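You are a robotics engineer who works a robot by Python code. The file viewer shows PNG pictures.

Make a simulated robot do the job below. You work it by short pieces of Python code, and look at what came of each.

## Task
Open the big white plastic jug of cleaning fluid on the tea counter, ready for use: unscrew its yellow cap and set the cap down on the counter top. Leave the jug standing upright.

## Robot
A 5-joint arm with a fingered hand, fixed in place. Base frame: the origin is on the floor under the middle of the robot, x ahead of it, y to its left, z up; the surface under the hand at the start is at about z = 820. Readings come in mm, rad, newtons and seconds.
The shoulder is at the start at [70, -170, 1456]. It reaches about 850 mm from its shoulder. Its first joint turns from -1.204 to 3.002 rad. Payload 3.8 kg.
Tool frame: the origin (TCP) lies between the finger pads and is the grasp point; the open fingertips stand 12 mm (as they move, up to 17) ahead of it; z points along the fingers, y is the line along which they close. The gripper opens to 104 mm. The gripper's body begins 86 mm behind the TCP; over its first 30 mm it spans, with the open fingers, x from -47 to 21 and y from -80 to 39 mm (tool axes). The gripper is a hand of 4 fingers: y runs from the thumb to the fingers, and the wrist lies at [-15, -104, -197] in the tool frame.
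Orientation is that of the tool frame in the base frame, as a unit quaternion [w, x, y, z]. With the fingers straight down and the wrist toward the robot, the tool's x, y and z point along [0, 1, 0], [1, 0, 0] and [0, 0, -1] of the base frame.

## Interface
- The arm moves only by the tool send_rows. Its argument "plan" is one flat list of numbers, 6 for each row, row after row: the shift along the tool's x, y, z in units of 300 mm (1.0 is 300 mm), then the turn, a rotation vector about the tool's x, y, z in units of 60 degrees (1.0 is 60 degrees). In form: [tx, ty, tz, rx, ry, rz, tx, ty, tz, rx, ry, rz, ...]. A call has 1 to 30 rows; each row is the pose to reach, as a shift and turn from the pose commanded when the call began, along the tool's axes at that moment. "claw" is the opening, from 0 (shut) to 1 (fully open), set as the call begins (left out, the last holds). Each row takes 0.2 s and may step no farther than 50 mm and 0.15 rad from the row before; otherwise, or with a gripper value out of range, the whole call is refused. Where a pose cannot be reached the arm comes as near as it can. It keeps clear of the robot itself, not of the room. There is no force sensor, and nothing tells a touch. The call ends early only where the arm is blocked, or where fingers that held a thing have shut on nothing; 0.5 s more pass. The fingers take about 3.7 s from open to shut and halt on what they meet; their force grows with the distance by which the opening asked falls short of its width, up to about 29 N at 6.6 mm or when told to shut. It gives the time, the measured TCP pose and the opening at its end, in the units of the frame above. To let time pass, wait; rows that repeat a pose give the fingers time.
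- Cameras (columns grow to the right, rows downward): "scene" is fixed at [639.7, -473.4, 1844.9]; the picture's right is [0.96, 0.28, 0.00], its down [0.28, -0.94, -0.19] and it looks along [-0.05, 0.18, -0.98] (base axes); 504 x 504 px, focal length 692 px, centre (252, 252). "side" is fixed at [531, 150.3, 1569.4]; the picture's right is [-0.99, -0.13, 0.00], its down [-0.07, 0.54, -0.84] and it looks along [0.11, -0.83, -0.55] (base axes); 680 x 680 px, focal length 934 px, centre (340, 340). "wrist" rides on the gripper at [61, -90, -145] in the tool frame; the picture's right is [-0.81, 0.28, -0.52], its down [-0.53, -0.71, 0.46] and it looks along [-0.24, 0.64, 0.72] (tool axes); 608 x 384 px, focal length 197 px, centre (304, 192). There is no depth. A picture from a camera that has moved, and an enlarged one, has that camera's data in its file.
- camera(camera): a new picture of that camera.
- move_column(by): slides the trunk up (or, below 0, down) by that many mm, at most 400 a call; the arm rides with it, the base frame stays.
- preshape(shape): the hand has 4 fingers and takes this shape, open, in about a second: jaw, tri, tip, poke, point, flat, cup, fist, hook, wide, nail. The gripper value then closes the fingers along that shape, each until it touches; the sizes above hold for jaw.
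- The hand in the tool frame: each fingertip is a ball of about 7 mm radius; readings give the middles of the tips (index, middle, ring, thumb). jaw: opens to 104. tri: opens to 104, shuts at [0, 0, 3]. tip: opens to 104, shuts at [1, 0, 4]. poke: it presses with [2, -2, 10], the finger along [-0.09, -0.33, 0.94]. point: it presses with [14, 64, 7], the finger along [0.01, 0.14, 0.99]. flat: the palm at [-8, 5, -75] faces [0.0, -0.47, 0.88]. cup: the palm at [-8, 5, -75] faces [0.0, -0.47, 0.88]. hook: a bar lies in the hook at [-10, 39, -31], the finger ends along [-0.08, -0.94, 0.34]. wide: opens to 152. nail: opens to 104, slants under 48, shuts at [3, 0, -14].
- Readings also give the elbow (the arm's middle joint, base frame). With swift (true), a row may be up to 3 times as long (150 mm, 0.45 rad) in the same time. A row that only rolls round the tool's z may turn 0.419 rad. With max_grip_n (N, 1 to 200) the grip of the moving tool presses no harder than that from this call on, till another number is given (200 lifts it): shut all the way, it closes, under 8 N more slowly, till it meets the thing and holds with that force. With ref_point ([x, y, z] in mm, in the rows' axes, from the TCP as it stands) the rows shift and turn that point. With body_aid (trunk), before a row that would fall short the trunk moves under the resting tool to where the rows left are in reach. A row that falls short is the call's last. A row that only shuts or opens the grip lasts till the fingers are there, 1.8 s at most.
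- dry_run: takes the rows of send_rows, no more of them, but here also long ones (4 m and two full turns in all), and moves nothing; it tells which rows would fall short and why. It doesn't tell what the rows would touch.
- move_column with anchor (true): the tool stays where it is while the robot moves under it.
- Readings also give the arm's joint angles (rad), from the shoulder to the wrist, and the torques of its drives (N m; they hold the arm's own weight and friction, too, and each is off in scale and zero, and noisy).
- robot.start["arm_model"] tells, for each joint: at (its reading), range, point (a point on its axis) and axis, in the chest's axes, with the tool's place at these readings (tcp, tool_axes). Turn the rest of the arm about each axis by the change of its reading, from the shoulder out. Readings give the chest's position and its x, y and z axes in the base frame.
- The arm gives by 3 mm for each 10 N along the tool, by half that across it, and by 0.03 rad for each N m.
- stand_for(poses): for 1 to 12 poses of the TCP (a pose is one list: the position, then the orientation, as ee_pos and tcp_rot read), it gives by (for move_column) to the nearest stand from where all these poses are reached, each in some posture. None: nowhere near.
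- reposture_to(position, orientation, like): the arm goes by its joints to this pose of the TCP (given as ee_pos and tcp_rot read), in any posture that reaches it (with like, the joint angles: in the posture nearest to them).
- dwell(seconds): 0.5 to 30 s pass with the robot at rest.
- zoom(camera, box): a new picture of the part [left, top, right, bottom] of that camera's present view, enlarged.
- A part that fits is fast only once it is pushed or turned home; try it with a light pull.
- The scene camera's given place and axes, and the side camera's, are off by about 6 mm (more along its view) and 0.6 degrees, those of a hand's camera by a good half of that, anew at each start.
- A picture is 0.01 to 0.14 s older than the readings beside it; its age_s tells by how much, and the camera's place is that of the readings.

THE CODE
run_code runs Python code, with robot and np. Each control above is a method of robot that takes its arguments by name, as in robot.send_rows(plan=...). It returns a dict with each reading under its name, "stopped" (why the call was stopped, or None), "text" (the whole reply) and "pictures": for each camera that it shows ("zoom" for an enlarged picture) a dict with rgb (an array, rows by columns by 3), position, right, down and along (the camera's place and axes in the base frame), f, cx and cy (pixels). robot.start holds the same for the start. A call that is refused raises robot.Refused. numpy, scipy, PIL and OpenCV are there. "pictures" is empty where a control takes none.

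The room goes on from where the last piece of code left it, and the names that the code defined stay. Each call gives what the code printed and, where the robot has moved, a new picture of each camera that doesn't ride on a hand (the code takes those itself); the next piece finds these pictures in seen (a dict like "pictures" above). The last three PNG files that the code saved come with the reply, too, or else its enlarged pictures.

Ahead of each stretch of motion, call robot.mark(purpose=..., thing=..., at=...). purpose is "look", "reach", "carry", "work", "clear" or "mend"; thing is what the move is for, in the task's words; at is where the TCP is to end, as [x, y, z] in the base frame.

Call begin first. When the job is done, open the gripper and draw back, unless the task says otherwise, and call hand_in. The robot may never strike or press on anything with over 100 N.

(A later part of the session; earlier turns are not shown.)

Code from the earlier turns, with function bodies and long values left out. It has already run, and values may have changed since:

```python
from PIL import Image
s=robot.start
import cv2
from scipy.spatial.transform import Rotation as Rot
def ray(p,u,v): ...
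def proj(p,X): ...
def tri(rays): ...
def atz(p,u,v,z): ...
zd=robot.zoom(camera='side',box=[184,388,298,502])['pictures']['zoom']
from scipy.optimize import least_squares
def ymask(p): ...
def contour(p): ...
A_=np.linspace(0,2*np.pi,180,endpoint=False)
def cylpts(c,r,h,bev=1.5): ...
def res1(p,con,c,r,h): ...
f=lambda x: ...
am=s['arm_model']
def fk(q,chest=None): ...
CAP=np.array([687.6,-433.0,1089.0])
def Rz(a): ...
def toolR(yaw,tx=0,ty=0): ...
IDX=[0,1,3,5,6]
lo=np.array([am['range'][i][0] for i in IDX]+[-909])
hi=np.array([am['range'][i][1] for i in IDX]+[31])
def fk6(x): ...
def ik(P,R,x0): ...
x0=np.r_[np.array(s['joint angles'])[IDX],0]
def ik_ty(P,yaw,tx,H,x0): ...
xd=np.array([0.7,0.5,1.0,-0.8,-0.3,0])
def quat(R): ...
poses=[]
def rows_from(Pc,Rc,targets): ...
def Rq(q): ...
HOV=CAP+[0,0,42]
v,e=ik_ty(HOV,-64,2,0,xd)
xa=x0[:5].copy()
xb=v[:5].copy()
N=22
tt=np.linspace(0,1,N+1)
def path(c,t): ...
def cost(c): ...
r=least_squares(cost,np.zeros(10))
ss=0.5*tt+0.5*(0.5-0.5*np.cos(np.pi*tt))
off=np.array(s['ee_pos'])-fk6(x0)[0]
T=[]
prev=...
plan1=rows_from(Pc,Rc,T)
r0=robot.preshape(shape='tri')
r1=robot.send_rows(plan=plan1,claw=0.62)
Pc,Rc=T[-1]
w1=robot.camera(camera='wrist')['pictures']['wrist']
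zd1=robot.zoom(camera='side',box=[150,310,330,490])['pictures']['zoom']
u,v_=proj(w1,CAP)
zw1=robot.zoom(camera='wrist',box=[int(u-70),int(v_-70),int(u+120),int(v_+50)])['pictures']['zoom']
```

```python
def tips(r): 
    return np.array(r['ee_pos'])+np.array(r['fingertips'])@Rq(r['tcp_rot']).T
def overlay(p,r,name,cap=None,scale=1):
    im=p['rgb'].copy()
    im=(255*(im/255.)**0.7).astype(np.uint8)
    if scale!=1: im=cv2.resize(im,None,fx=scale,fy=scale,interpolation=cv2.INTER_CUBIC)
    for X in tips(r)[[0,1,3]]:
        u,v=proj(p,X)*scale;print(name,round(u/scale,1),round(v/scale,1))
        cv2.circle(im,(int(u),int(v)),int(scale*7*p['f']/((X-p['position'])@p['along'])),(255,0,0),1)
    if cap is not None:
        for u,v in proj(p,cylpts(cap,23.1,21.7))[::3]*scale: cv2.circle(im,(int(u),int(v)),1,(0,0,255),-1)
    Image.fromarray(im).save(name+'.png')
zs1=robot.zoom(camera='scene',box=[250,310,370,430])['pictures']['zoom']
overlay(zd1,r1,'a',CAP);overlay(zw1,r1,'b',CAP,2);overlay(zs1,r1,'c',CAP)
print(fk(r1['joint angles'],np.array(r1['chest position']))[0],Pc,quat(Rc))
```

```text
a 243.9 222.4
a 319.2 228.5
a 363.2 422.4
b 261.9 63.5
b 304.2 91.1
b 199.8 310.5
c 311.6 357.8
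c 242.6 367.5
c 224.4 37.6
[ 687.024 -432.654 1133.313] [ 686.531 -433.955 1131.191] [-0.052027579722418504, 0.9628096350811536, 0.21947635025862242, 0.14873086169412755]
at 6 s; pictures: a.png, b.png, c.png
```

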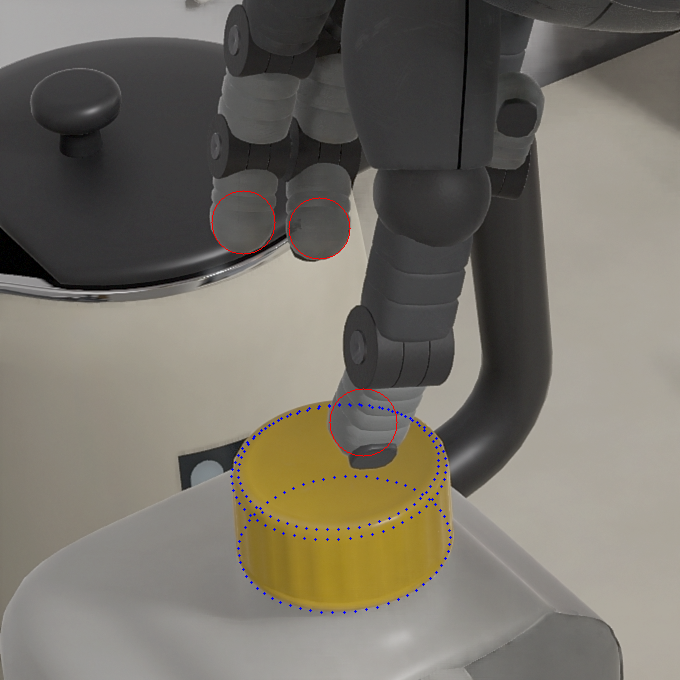

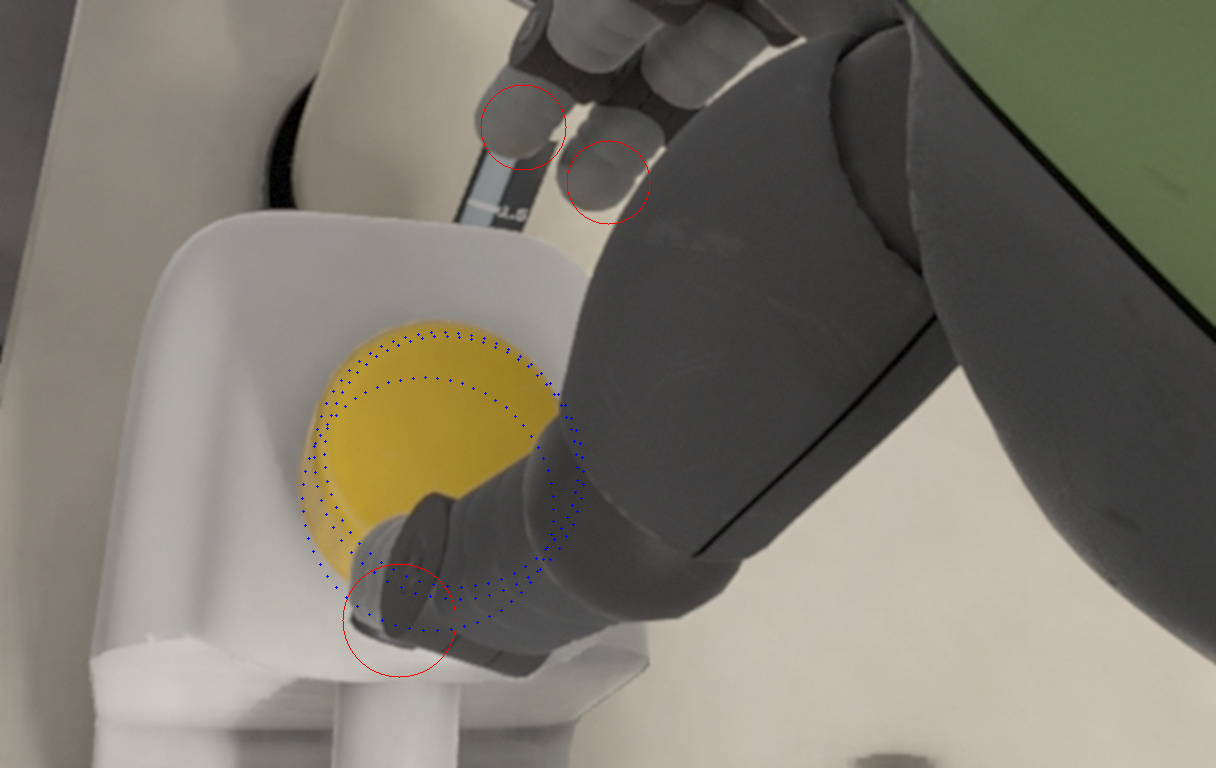

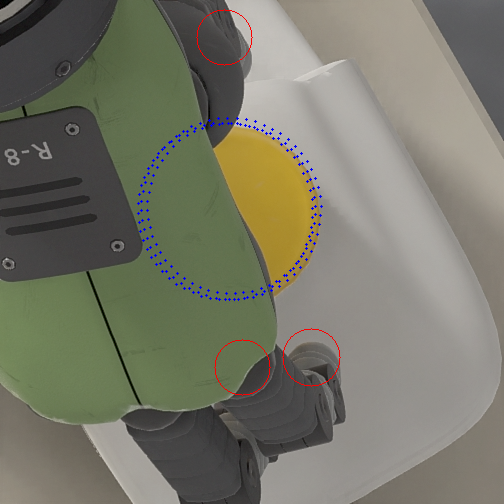

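```python
Pc=Pc-off
C=np.array([686.9,-433.2,1088.6])
REF=np.array([0,0,3.7])
Hc=0.0
def solve(X,yaw,tx=2,H=None,ref=REF,xi=None):
    H=Hc if H is None else H
    def f(v):
        p,r,_=fk6(np.r_[v[:5],H])
        return np.r_[p+r@ref-X,300*Rot.from_matrix(r@toolR(yaw,tx,np.degrees(v[5])).T).as_rotvec()]
    l=np.r_[lo[:5],-1.6];h=np.r_[hi[:5],1.6]
    r=least_squares(f,xd if xi is None else xi,bounds=(l,h),max_nfev=60)
    assert np.linalg.norm(r.fun)<0.3,(yaw,r.x,r.fun)
    R=toolR(yaw,tx,np.degrees(r.x[5]))
    return (np.array(X)-R@ref,R),r.x
def go(T,**k):
    global Pc,Rc
    plan=rows_from(Pc,Rc,T)
    d=robot.dry_run(plan=plan)['text']
    assert d.startswith('every row'),d
    r=robot.send_rows(plan=plan,**k)
    Pc,Rc=T[-1]
    print('stopped',r['stopped'],'t',r['time'],'err',np.array(r['ee_pos'])-Pc,np.degrees(Rot.from_matrix(Rq(r['tcp_rot'])@Rc.T).as_rotvec()),'gap',r['finger_gap'],r['fingertips'],r['joint torques'],r['chest position'])
    return r
def look(r,ov=False):
    a=robot.zoom(camera='side',box=[150,350,330,530])['pictures']['zoom']
    b=robot.zoom(camera='scene',box=[220,280,390,450])['pictures']['zoom']
    c=robot.zoom(camera='wrist',box=[205,165,395,285])['pictures']['zoom']
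    for n,p in zip('abc',(a,b,c)):
        Image.fromarray((255*(p['rgb']/255.)**0.75).astype(np.uint8)).save(n+'.png')
    return a,b,c
G=C-[0,0,9]
z0=(Pc+Rc@REF)[2]-G[2]
T=[solve(G+[0,0,z0*k],-64)[0] for k in (0.85,0.6,0.35,0.15,0.04,0)]
robot.mark(purpose='reach',thing='yellow cap of the jug',at=[float(a) for a in T[-1][0]])
r2=go(T)
L2=look(r2)
```

```text
stopped None t 7.5 err [-0.163 -0.559  1.007] [-0.148 -0.03   0.102] gap 63.2 [[8.0, 38.9, 4.3], [-9.2, 38.8, 4.1], [-25.1, -6.7, -55.0], [0.8, -40.3, 3.1]] [15.25, 5.59, -1.1, 4.74, -0.13, 0.51, 0.02] [-0.3, -0.1, 1455.7]
at 8 s; pictures: scene, side, a.png, b.png, c.png
```

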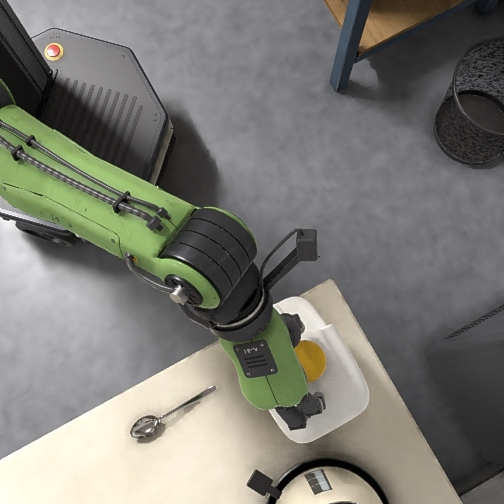

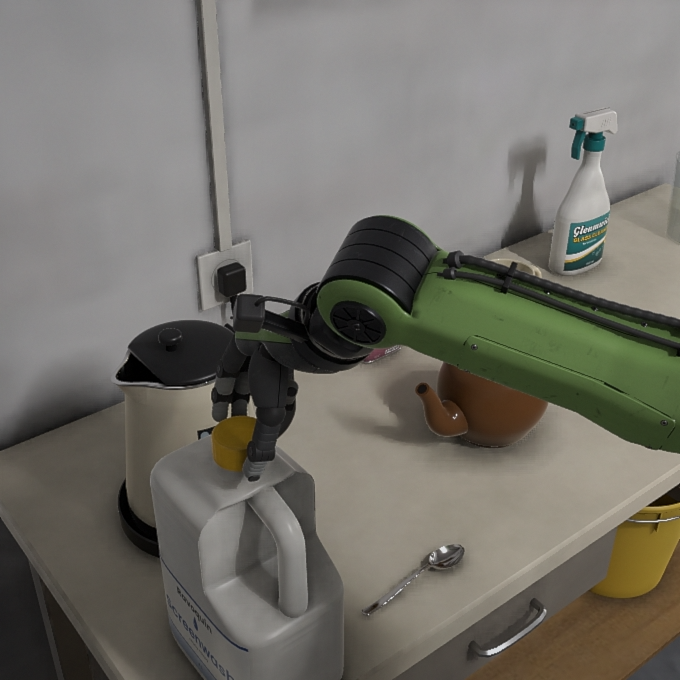

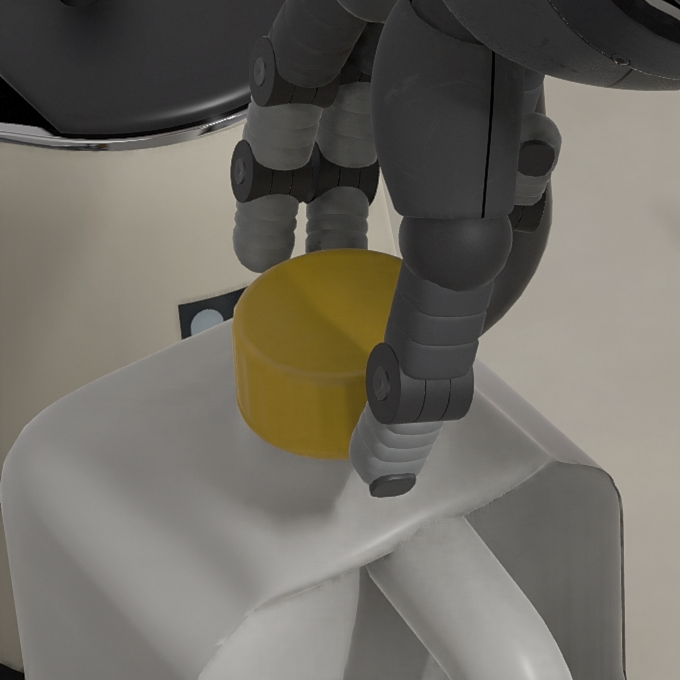

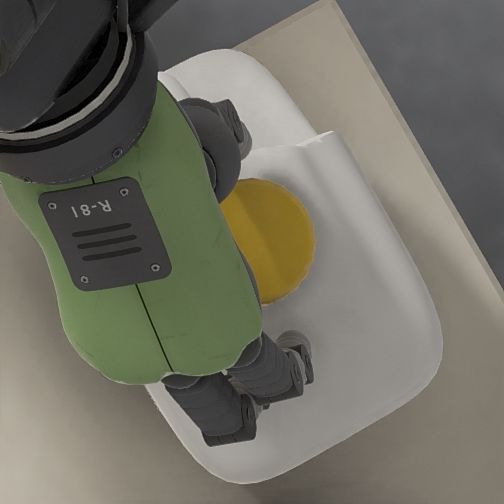

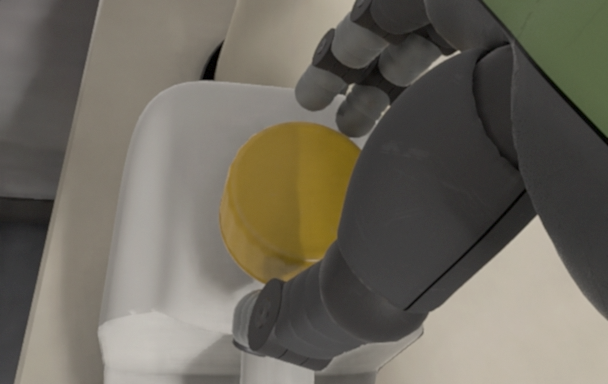

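```python
r3=go([(Pc,Rc)],claw=0.0)
L3=look(r3)
```

```text
stopped None t 9.4 err [-0.163 -0.859  0.707] [-0.191  0.074  0.219] gap 34.7 [[9.5, 23.9, 4.1], [-9.9, 24.1, 3.8], [-24.8, -6.5, -61.2], [-0.3, -29.4, 2.4]] [16.51, 5.98, -1.1, 4.69, -0.1, 0.62, -0.01] [-0.2, -0.1, 1455.8]
at 9 s; pictures: scene, side, a.png, b.png, c.png
```

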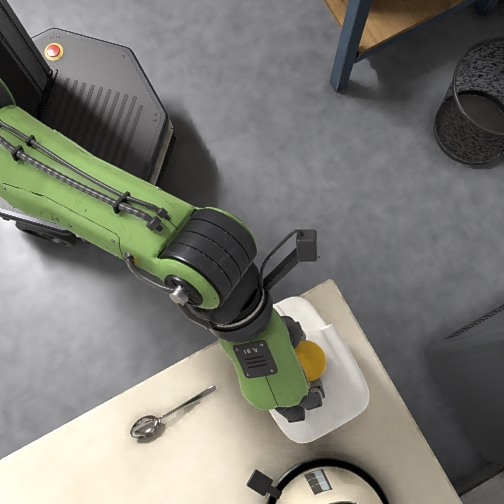

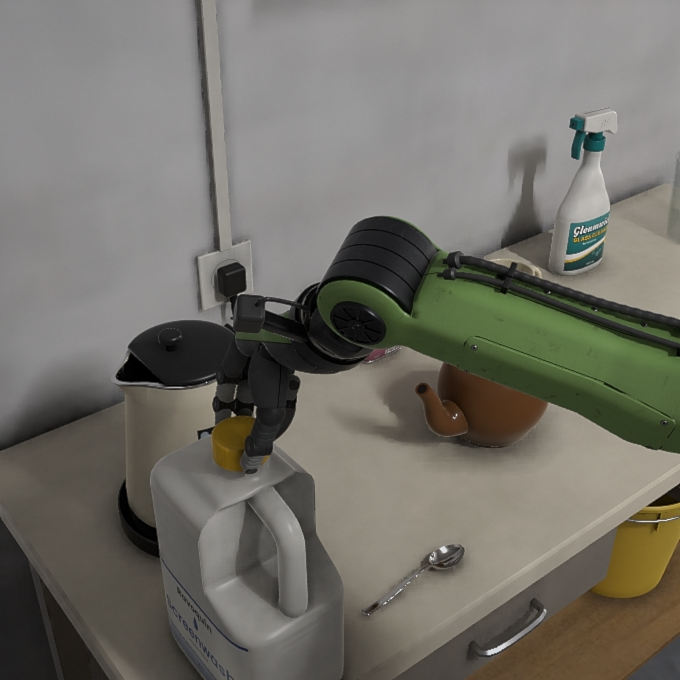

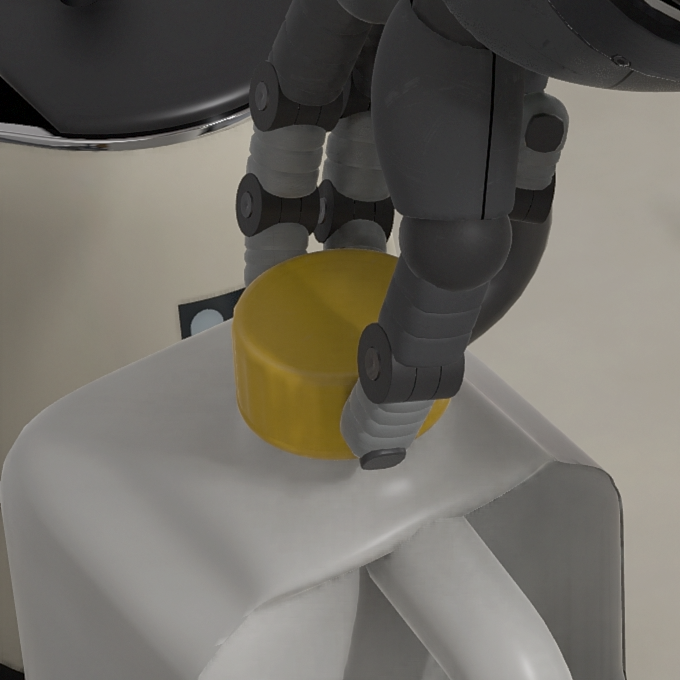

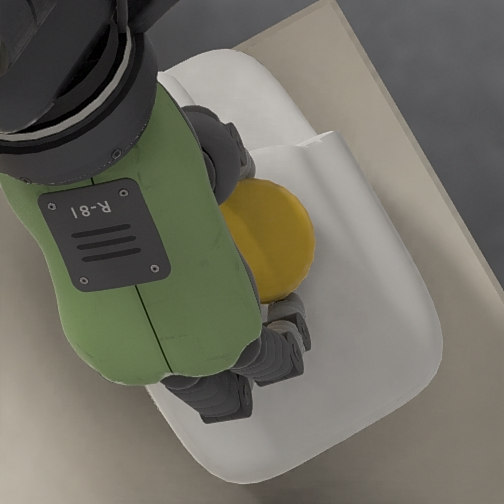

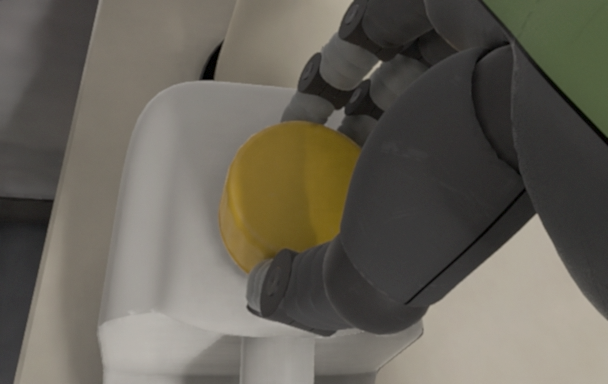

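```python
REF=np.array([0,-1.2,3.7])
G=Pc+Rc@REF;print(G)
T=[solve(G+[0,0,0.01*(y+64)],y,ref=REF)[0] for y in (-62.5,-60,-56.5,-52.5,-48,-43.5,-39,-36)]
robot.mark(purpose='work',thing='yellow cap of the jug: unscrew',at=[float(a) for a in T[-1][0]])
r4=go(T)
L4=look(r4)
```

```text
[ 686.374 -432.122 1079.642]
stopped None t 12.3 err [-1.413 -2.085  0.524] [ 0.106 -0.457 -0.645] gap 32.8 [[9.3, 25.0, 4.0], [-9.3, 24.4, 5.3], [-25.5, -3.1, -65.9], [-1.4, -30.0, 3.4]] [18.59, 3.59, -1.07, 6.04, -0.11, 0.74, -0.44] [0.4, -1.4, 1455.8]
at 12 s; pictures: scene, side, a.png, b.png, c.png
```

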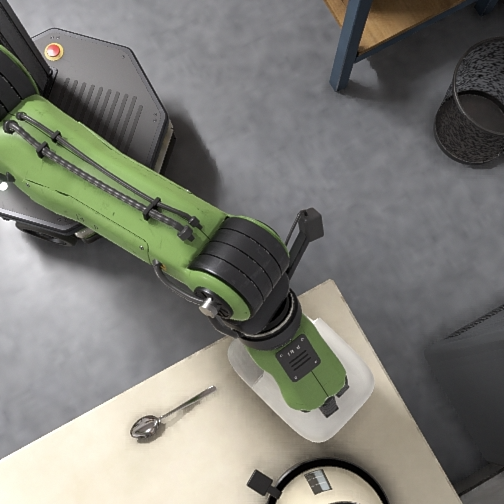

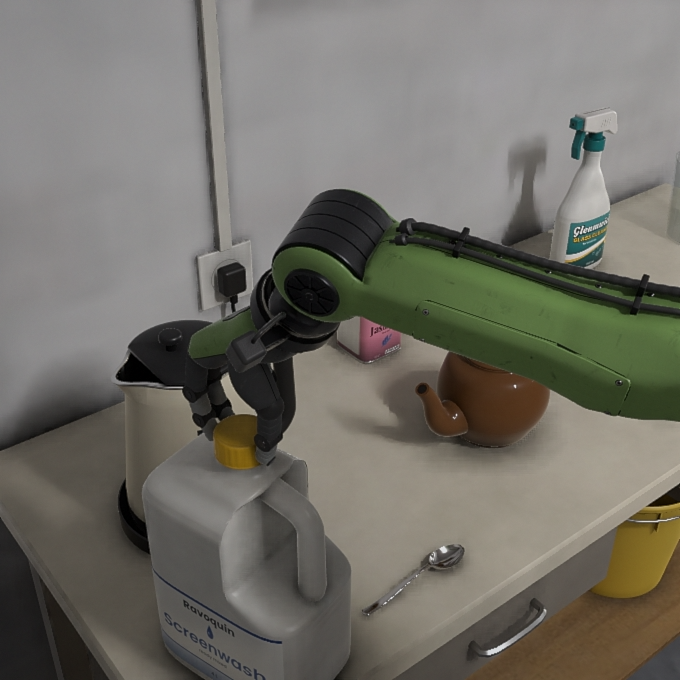

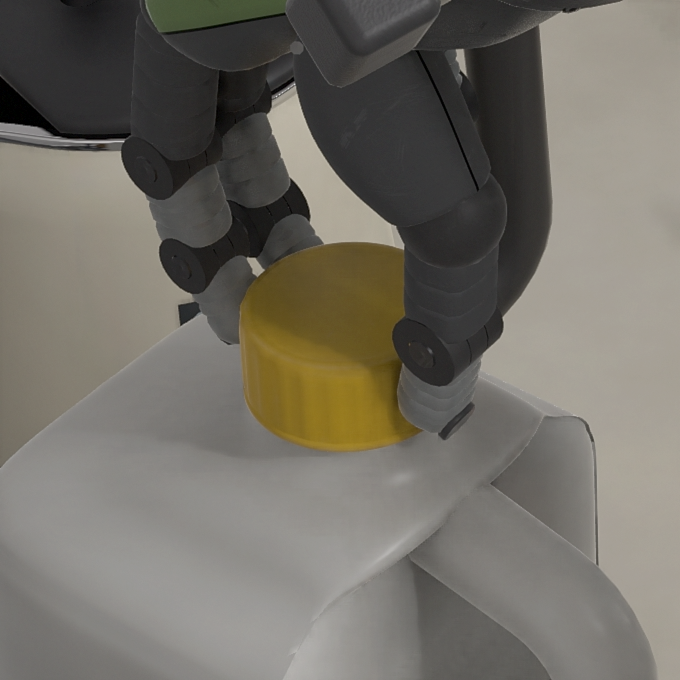

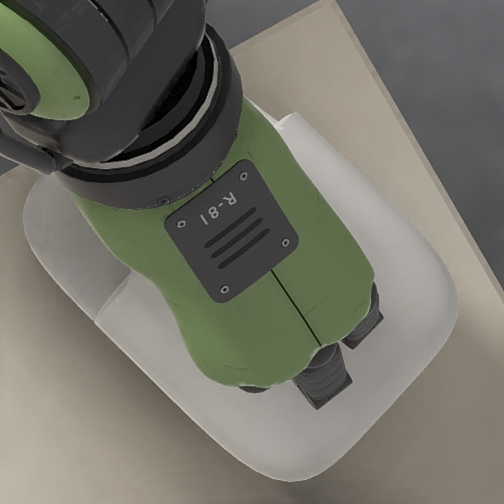

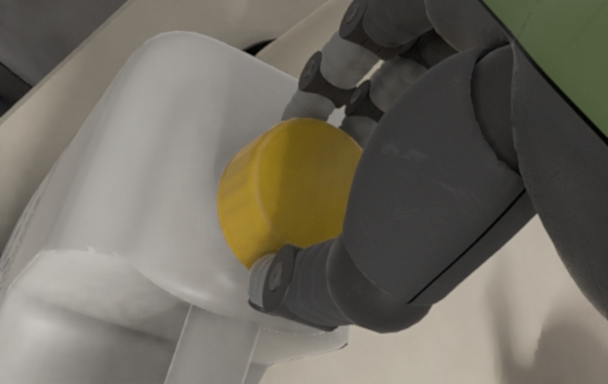

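```python
def frames(q,chest):
    R=np.eye(3);t=np.zeros(3);out=[]
    for i in range(7):
        a=np.array(am['axis'][i]);p=np.array(am['point'][i])
        out.append((R@p+t+chest,R@a))
        if np.linalg.norm(a)<.5: continue
        Ri=Rot.from_rotvec(a/np.linalg.norm(a)*(q[i]-am['at'][i])).as_matrix()
        t=t+R@(p-Ri@p);R=R@Ri
    return out
def gravA(r):
    q=r['joint angles'];ch=np.array(r['chest position']);F=frames(q,ch);p,R,_=fk(q,ch)
    S,E,W=F[1][0],F[3][0],F[5][0]
    u=(E-S)/np.linalg.norm(E-S);f_=(W-E)/np.linalg.norm(W-E)
    A=np.zeros((5,5));g=np.array([0,0,1.])
    for k,i in enumerate(IDX):
        a=F[i][1]
        if i<3:A[k,0]=a@np.cross(u,g)
        if i<5:A[k,1]=a@np.cross(f_,g)
        for j in range(3):A[k,2+j]=a@np.cross(R[:,j],g)
    return A
def JT(r,X):
    F=frames(r['joint angles'],np.array(r['chest position']))
    return np.array([np.r_[np.cross(F[i][1],(X-F[i][0])/1000),F[i][1]] for i in IDX])
free=[s,r0,r1,r2]
A=np.vstack([gravA(r) for r in free]);b=np.concatenate([np.array(r['joint torques'])[IDX] for r in free])
wt=np.tile([1,1,2,10,20],len(free))
th=np.linalg.lstsq(A*wt[:,None],b*wt,rcond=None)[0];print(th);print((b-A@th).reshape(-1,5))
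bias=np.array(r2['joint torques'])[IDX]-gravA(r2)@th
for r in (r3,r4):
    d=np.array(r['joint torques'])[IDX]-gravA(r)@th-bias
    J=JT(r,G);Sg=np.diag([10,10,10,.2,.2,.5])**2;Nn=np.diag([.3,.3,.15,.05,.03])**2
    print(r['joint angles'],d,Sg@J.T@np.linalg.solve(J@Sg@J.T+Nn,d))
print(J)
print(solve(G+[0,0,0.28],-36,ref=REF)[1],solve(G,-64,ref=REF)[1])
print(r4['text'])
a=robot.zoom(camera='side',box=[110,390,400,680])['pictures']['zoom']
b=robot.zoom(camera='side',box=[184,388,298,502])['pictures']['zoom']
c=robot.camera(camera='wrist')['pictures']['wrist']
for n,p in zip('abc',(a,b,c)): Image.fromarray((255*(p['rgb']/255.)**0.75).astype(np.uint8)).save(n+'.png')
zd4=b
```

```text
[14.621  5.175 -0.031  0.668  0.868]
[[ 0.15  -0.046 -1.342 -0.111  0.049]
 [ 0.26  -0.106 -1.272 -0.081  0.039]
 [-0.134  0.024 -0.68  -0.057  0.01 ]
 [-0.001 -0.185 -0.753 -0.081  0.041]]
[0.723, 0.419, 0.0, 1.007, 0.0, -1.152, 1.045] [ 1.258  0.39  -0.052  0.108 -0.03 ] [ 1.731 -1.079  0.466  0.078  0.292  0.017]
[0.867, 0.393, 0.0, 0.808, 0.0, -1.143, 0.401] [ 2.08  -1.095  1.212  0.249 -0.463] [-0.243  1.747  3.343 -0.016  0.102  0.588]
[[ 0.376  0.     0.616  0.    -1.     0.   ]
 [-0.199 -0.713  0.169 -0.647 -0.    -0.762]
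 [ 0.214  0.032  0.369 -0.292 -0.924  0.248]
 [ 0.203 -0.039  0.093 -0.292 -0.924  0.248]
 [ 0.036  0.024  0.009  0.452 -0.362 -0.815]]
[ 0.879  0.389  0.782 -1.133  0.384 -0.029] [ 0.723  0.418  1.002 -1.149  1.049  0.334]
time: 12.3
ee_pos: [686.1, -434.9, 1084.1]
tcp_rot: [-0.008, 0.893, 0.449, -0.017]
finger_gap: 32.8
shape: tri
fingertips: [[9.3, 25.0, 4.0], [-9.3, 24.4, 5.3], [-25.5, -3.1, -65.9], [-1.4, -30.0, 3.4]]
joint angles: [0.867, 0.393, 0.0, 0.808, 0.0, -1.143, 0.401]
joint torques: [18.59, 3.59, -1.07, 6.04, -0.11, 0.74, -0.44]
elbow: [327.6, -299.8, 1274.8]
joints allow a turn about the tool's z of: [0.0, 0.0]
trunk travel left (down, up): [-909.0, 31.0]
chest position: [0.4, -1.4, 1455.8]
chest axes: [[1.0, -0.0003, -0.0004], [0.0003, 1.0, 0.0008], [0.0004, -0.0008, 1.0]]
at 12 s; pictures: a.png, b.png, c.png
```

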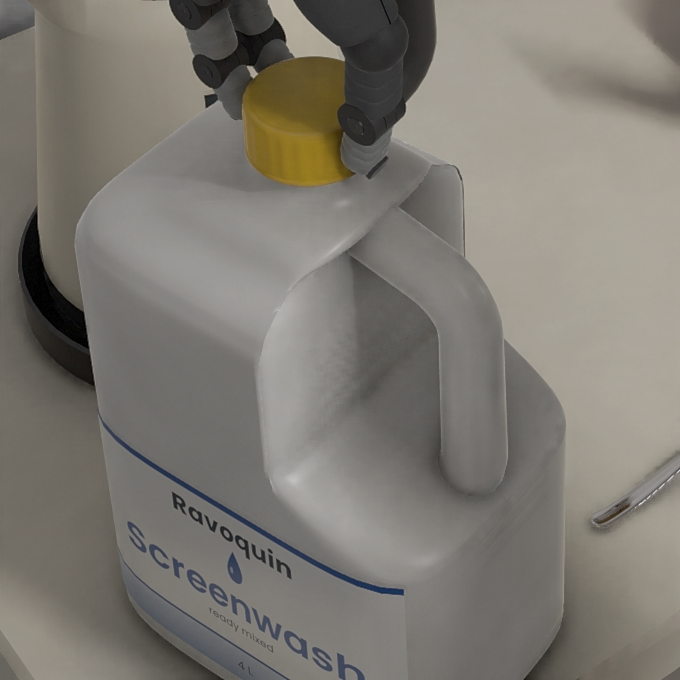

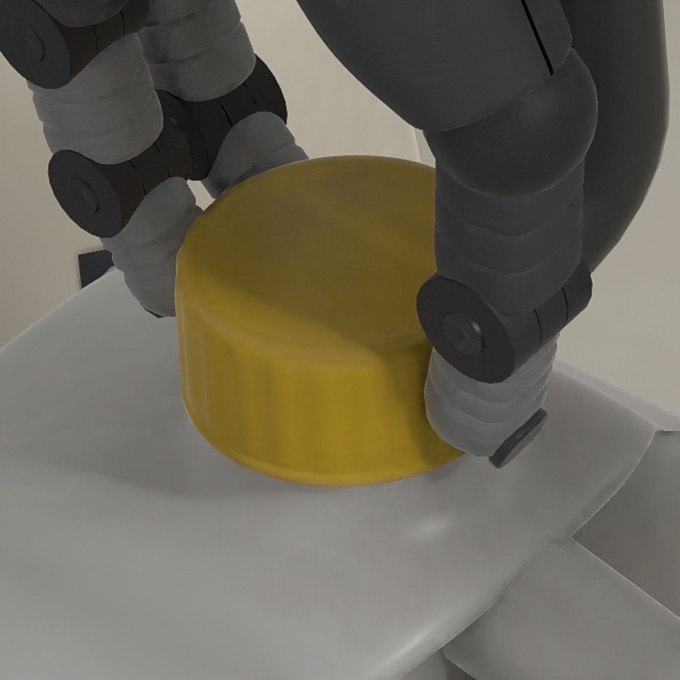

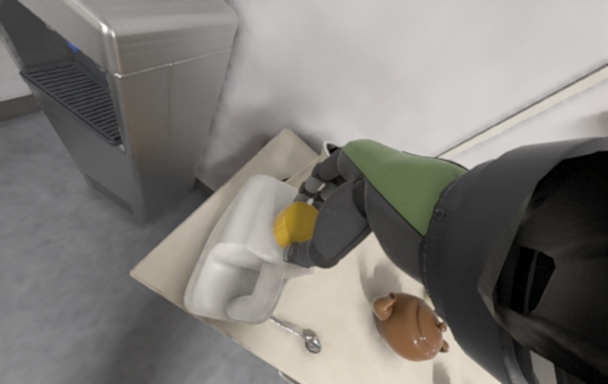

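```python
def wrench(r):
    d=np.array(r['joint torques'])[IDX]-gravA(r)@th-bias
    J=JT(r,G);Sg=np.diag([10,10,20,.2,.2,.7])**2;Nn=np.diag([.3,.3,.15,.05,.03])**2
    w=Sg@J.T@np.linalg.solve(J@Sg@J.T+Nn,d);print('dtau',d,'wrench',w);return w
T=[solve(G+[0,0,dz],y,ref=REF)[0] for y,dz in ((-36.5,-2),(-37,-4.5),(-36.5,-6),(-34,-6.3),(-31,-6.6),(-28,-6.8),(-26,-7))]
robot.mark(purpose='work',thing='yellow cap of the jug: press down and unscrew',at=[float(a) for a in T[-1][0]])
r5=go(T);wrench(r5)
L5=look(r5)
```

```text
stopped None t 14.1 err [-0.986 -1.644  6.136] [ 0.094 -0.7   -0.895] gap 32.7 [[9.9, 22.9, 2.5], [-9.1, 23.6, 4.4], [-25.5, -3.1, -65.9], [-1.9, -28.1, 2.3]] [14.1, 1.62, -1.05, 2.68, -0.1, 0.31, -0.43] [-2.3, -0.1, 1455.4]
dtau [-2.608 -2.877 -2.188 -0.204 -0.454] wrench [ 2.76   0.924 -6.583  0.075  0.242  0.586]
at 14 s; pictures: scene, side, a.png, b.png, c.png
```

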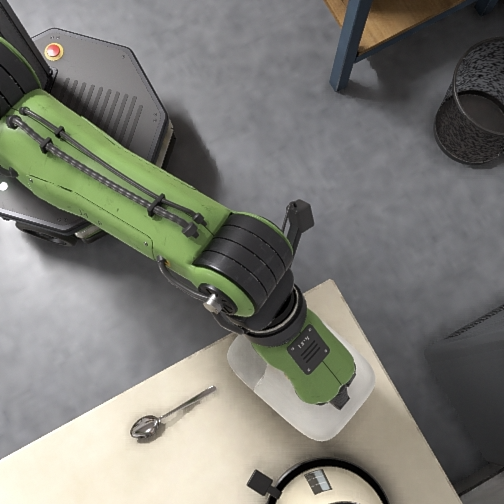

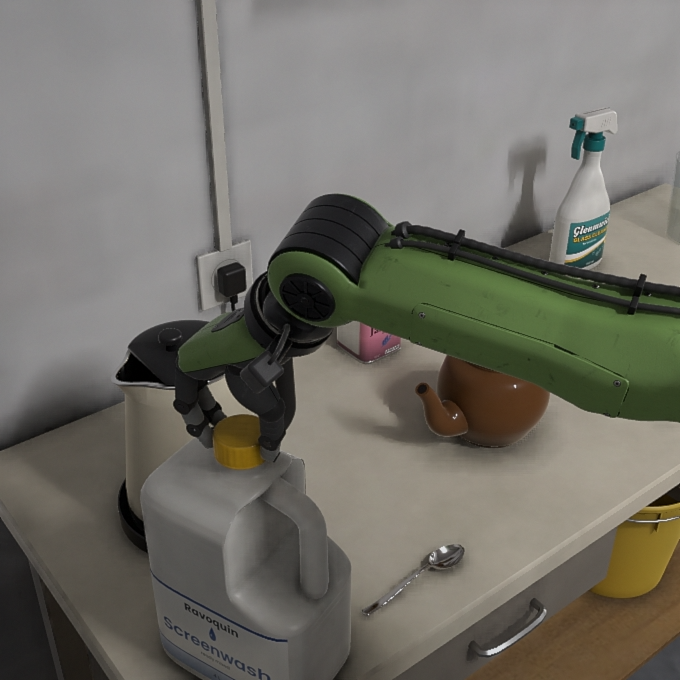

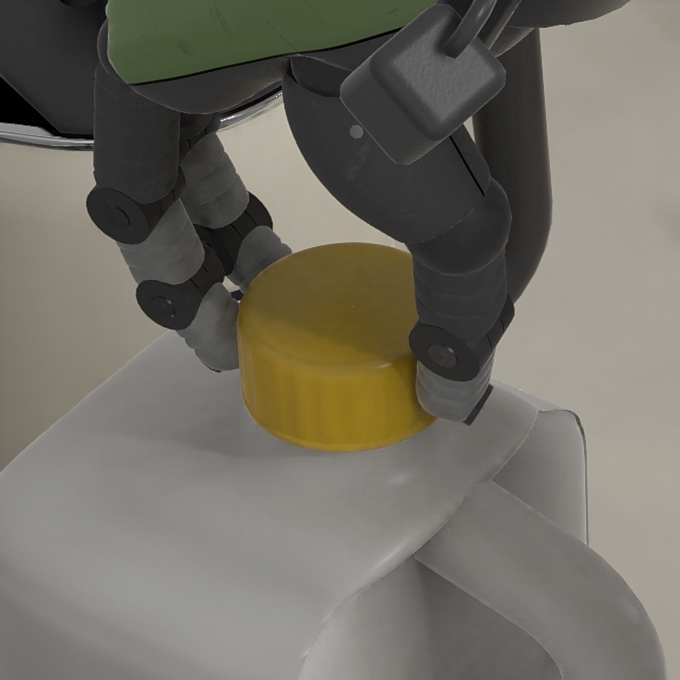

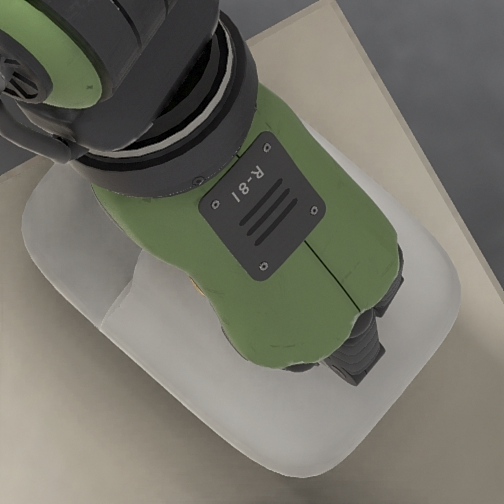

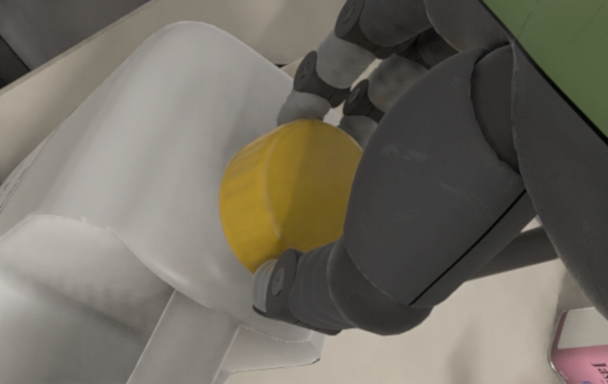

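```python
def avgzoom(cam,box,n=6):
    ps=[robot.zoom(camera=cam,box=box)['pictures']['zoom'] for _ in range(n)]
    p=dict(ps[0]);p['rgbf']=np.mean([q['rgb'].astype(np.float32) for q in ps],0);p['rgb']=p['rgbf'].round().astype(np.uint8);return p
zd5=avgzoom('side',[184,388,298,502])
def fitside(p,x0=(687.8,-434.3),z=1088.85,full=False):
    con=contour(p)
    ang=np.degrees(A_[::5]);sel=np.ones(len(ang),bool) if full else (ang>=80)&(ang<=280)
    rr=least_squares(lambda x:res1(p,con,[x[0],x[1],z],23.45,22.0)[sel],x0,loss='soft_l1',f_scale=0.2)
    return np.array([*rr.x,z]),np.std(rr.fun)
def unwrap(p,c,r=23.3,a0=20,a1=190):
    an=np.radians(np.arange(a0,a1,0.2));hs=np.arange(-1,23,0.2)
    X=c+np.stack([r*np.cos(an)[None]+0*hs[:,None],r*np.sin(an)[None]+0*hs[:,None],-hs[:,None]+0*an[None]],-1)
    uv=(proj(p,X)-0.5).astype(np.float32)
    return cv2.remap(p.get('rgbf',p['rgb'].astype(np.float32)),uv[...,0],uv[...,1],cv2.INTER_LINEAR)
def topview(p,c,n=400):
    g=np.linspace(-25,25,n);X=c+np.stack([g[None]+0*g[:,None],-g[:,None]+0*g[None],np.zeros((n,n))],-1)
    uv=(proj(p,X)-0.5).astype(np.float32)
    return cv2.remap(p.get('rgbf',p['rgb'].astype(np.float32)),uv[...,0],uv[...,1],cv2.INTER_LINEAR)
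def hp(im,k=12,sg=30,ch=None):
    g=im.mean(-1) if ch is None else im[...,ch]
    return np.clip(128+k*(cv2.GaussianBlur(g,(0,0),1.5)-cv2.GaussianBlur(g,(0,0),sg)),0,255).astype(np.uint8)
U=[];V=[]
for p in (zd,zd4,zd5):
    c,e=fitside(p);print(c,e)
    U.append(hp(unwrap(p,c),20));V.append(hp(topview(p,c),20,10,2))
Image.fromarray(np.vstack(U)).save('a.png');Image.fromarray(np.hstack(V)).save('b.png');Image.fromarray(zd5['rgb']).save('c.png')
```

```text
[ 687.772 -434.42  1088.85 ] 0.1496846176354829
[ 686.726 -436.965 1088.85 ] 0.13534524706804116
[ 687.062 -436.712 1088.85 ] 0.17351095972202354
at 14 s; pictures: a.png, b.png, c.png
```

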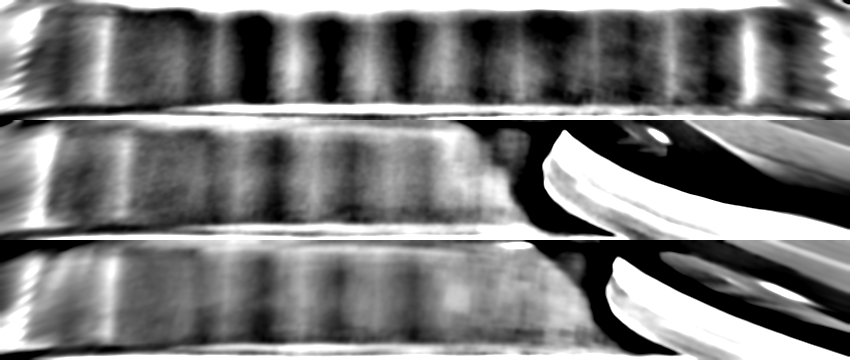

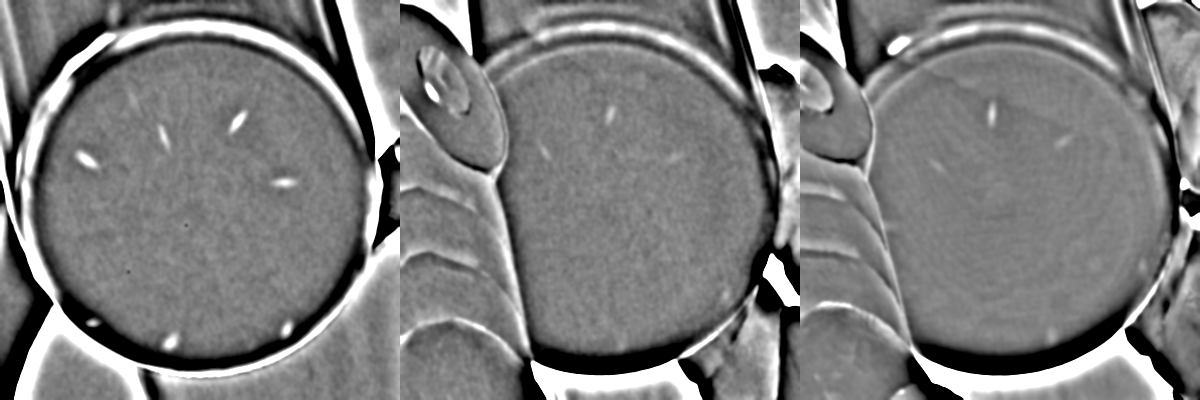

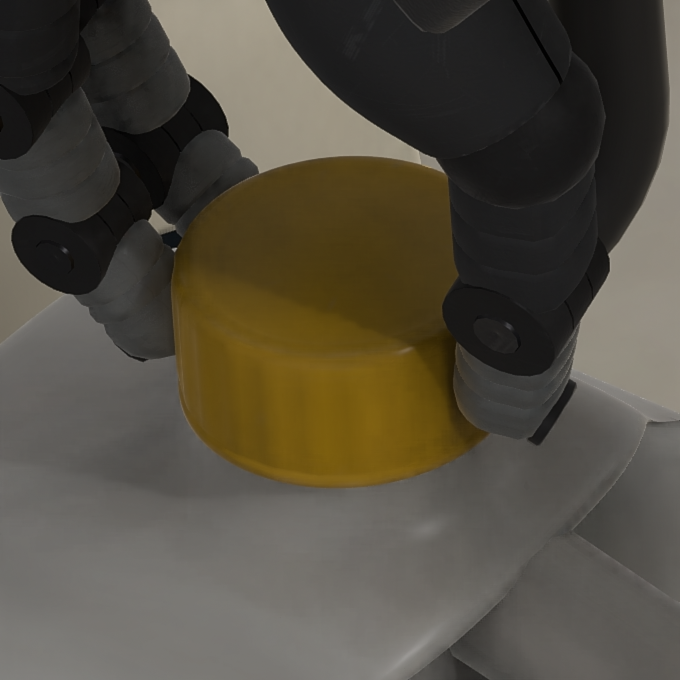

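```python
T=[solve(G+[0,0,dz],y,ref=REF)[0] for y,dz in ((-23.5,-7.2),(-20,-7.2),(-16,-7),(-11.5,-6.6),(-7,-6),(-2.5,-5.3),(2,-4.5),(6,-3.7),(8,-3.2))]
robot.mark(purpose='work',thing='yellow cap of the jug: unscrew',at=[float(a) for a in T[-1][0]])
r6=go(T);wrench(r6)
def look2():
    p=avgzoom('side',[184,388,298,502],4)
    b=robot.zoom(camera='scene',box=[220,280,390,450])['pictures']['zoom']
    w=robot.zoom(camera='wrist',box=[205,165,395,285])['pictures']['zoom']
    g=lambda im:(255*(im/255.)**0.75).astype(np.uint8)
    tv=hp(topview(p,np.array([687,-436.7,1088.85]),384),20,10,2)
    Image.fromarray(g(p['rgb'])).save('a.png');Image.fromarray(g(b['rgb'])).save('b.png')
    Image.fromarray(np.hstack([g(w['rgb']),np.stack([tv]*3,-1)])).save('c.png')
    con=contour(p);print('cap px',con.min(0),con.max(0))
    return p,b,w
L6=look2()
```

```text
stopped None t 16.3 err [2.711 1.545 4.199] [ 0.368 -0.267  0.034] gap 31.5 [[9.0, 21.1, 2.9], [-9.5, 23.3, 3.9], [-25.5, -3.1, -65.9], [-3.4, -31.6, 2.9]] [14.83, 0.83, -1.13, 4.26, -0.12, 0.5, -0.02] [-0.8, -2.2, 1455.4]
dtau [-0.892 -3.902 -0.719 -0.175 -0.052] wrench [ 1.707  4.081 -2.727  0.01   0.199  0.294]
cap px [168.5 213.5] [509.5 492.5]
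at 16 s; pictures: scene, side, a.png, b.png, c.png
```

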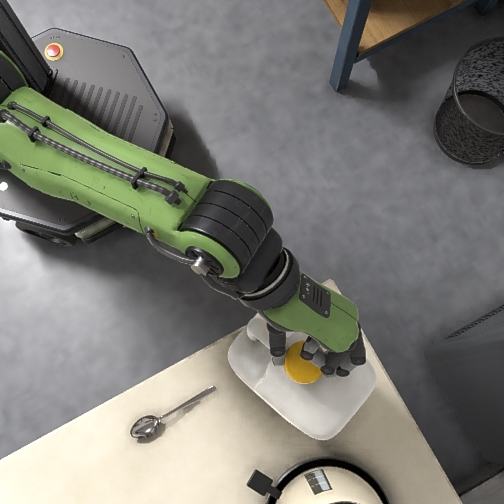

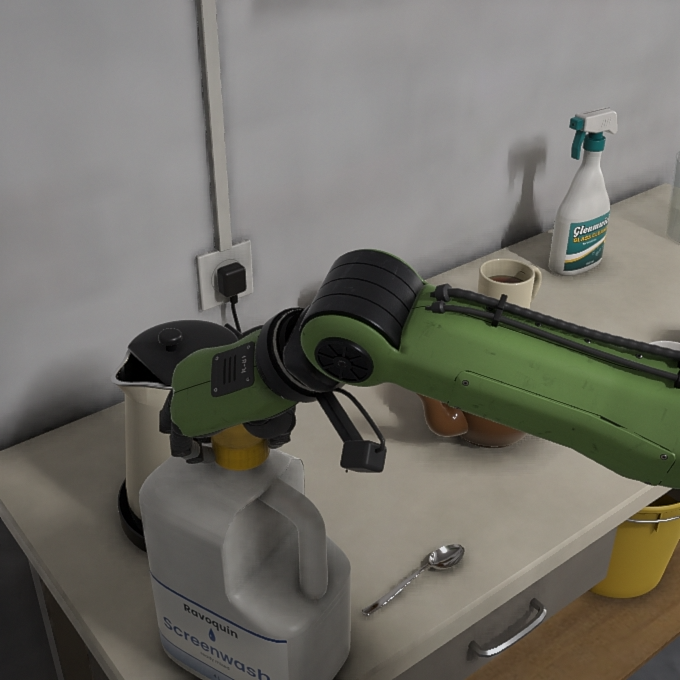

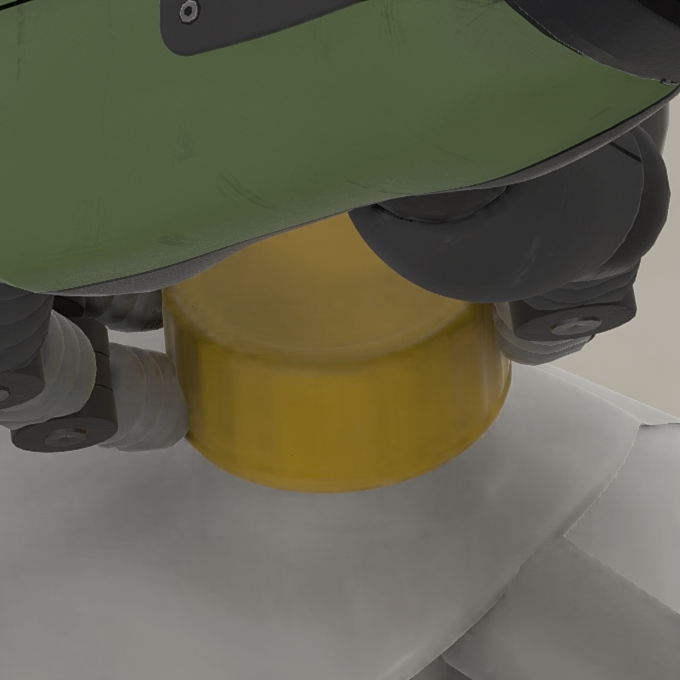

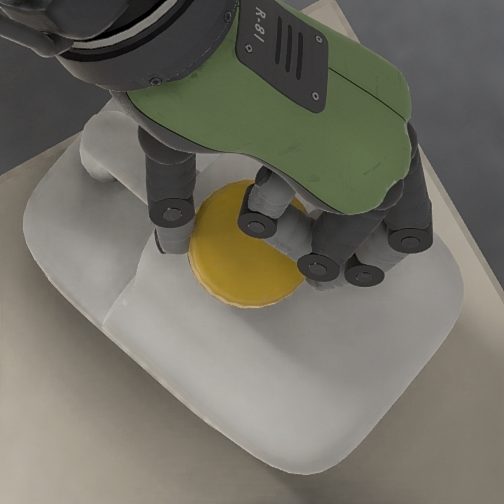

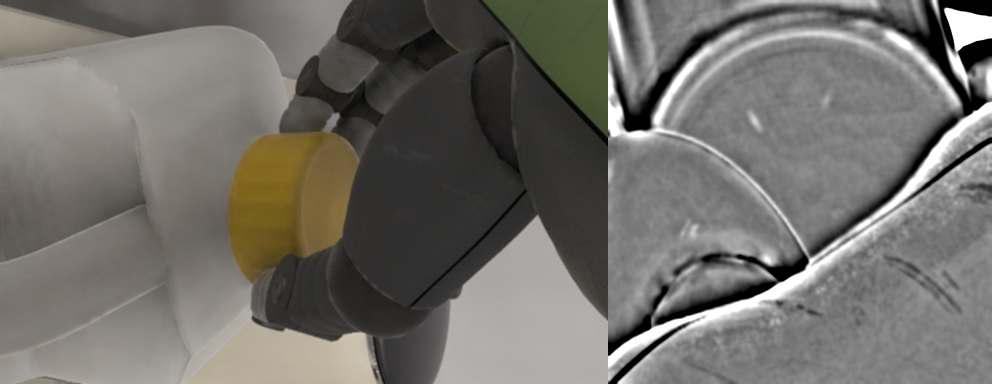

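```python
print(fk(r6['joint angles'])[0]-Pc,fk(r5['joint angles'])[0]-np.array(r5['ee_pos']),fk(r6['joint angles'])[0]-np.array(r6['ee_pos']))
def ease(n): 
    t=np.linspace(0,1,n+1)[1:];return 0.35*t+0.65*(0.5-0.5*np.cos(np.pi*t))
Y0=-69
G2=G+[-0.3,-1.0,0.3]
T=[solve(G+[0,0,dz],8,ref=REF)[0] for dz in (-1,0.3,0.8)]+[solve((G+[0,0,0.8])*(1-k)+G2*k,8+(Y0-8)*k,tx=2+k,ref=REF)[0] for k in ease(17)]
print(max(Rot.from_matrix(T[i][1].T@T[i+1][1]).magnitude() for i in range(len(T)-1)),np.degrees(solve(G2,Y0,tx=3,ref=REF)[1][5]))
robot.mark(purpose='reach',thing='yellow cap of the jug: grip anew for the next turn',at=[float(a) for a in T[-1][0]])
r7=go(T,claw=0.56);wrench(r7)
L7=look2()
```

```text
[3.822 2.565 3.469] [ 1.792 -0.261 -0.189] [ 1.111  1.02  -0.729]
0.12911086342630343 23.64656451610878
stopped None t 20.7 err [2.618 2.738 2.536] [ 0.147 -0.009  0.139] gap 59.1 [[7.4, 35.7, 4.0], [-8.5, 35.8, 4.3], [-25.4, -7.0, -56.8], [-0.2, -37.1, 3.5]] [16.0, 5.72, -1.12, 4.56, -0.12, 0.54, -0.05] [-1.8, -0.6, 1455.1]
dtau [ 0.996 -0.007 -0.173  0.019 -0.07 ] wrench [ 1.603 -0.579  0.147  0.071  0.312  0.043]
cap px [174.5 154.5] [421.5 482.5]
at 21 s; pictures: scene, side, a.png, b.png, c.png
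```

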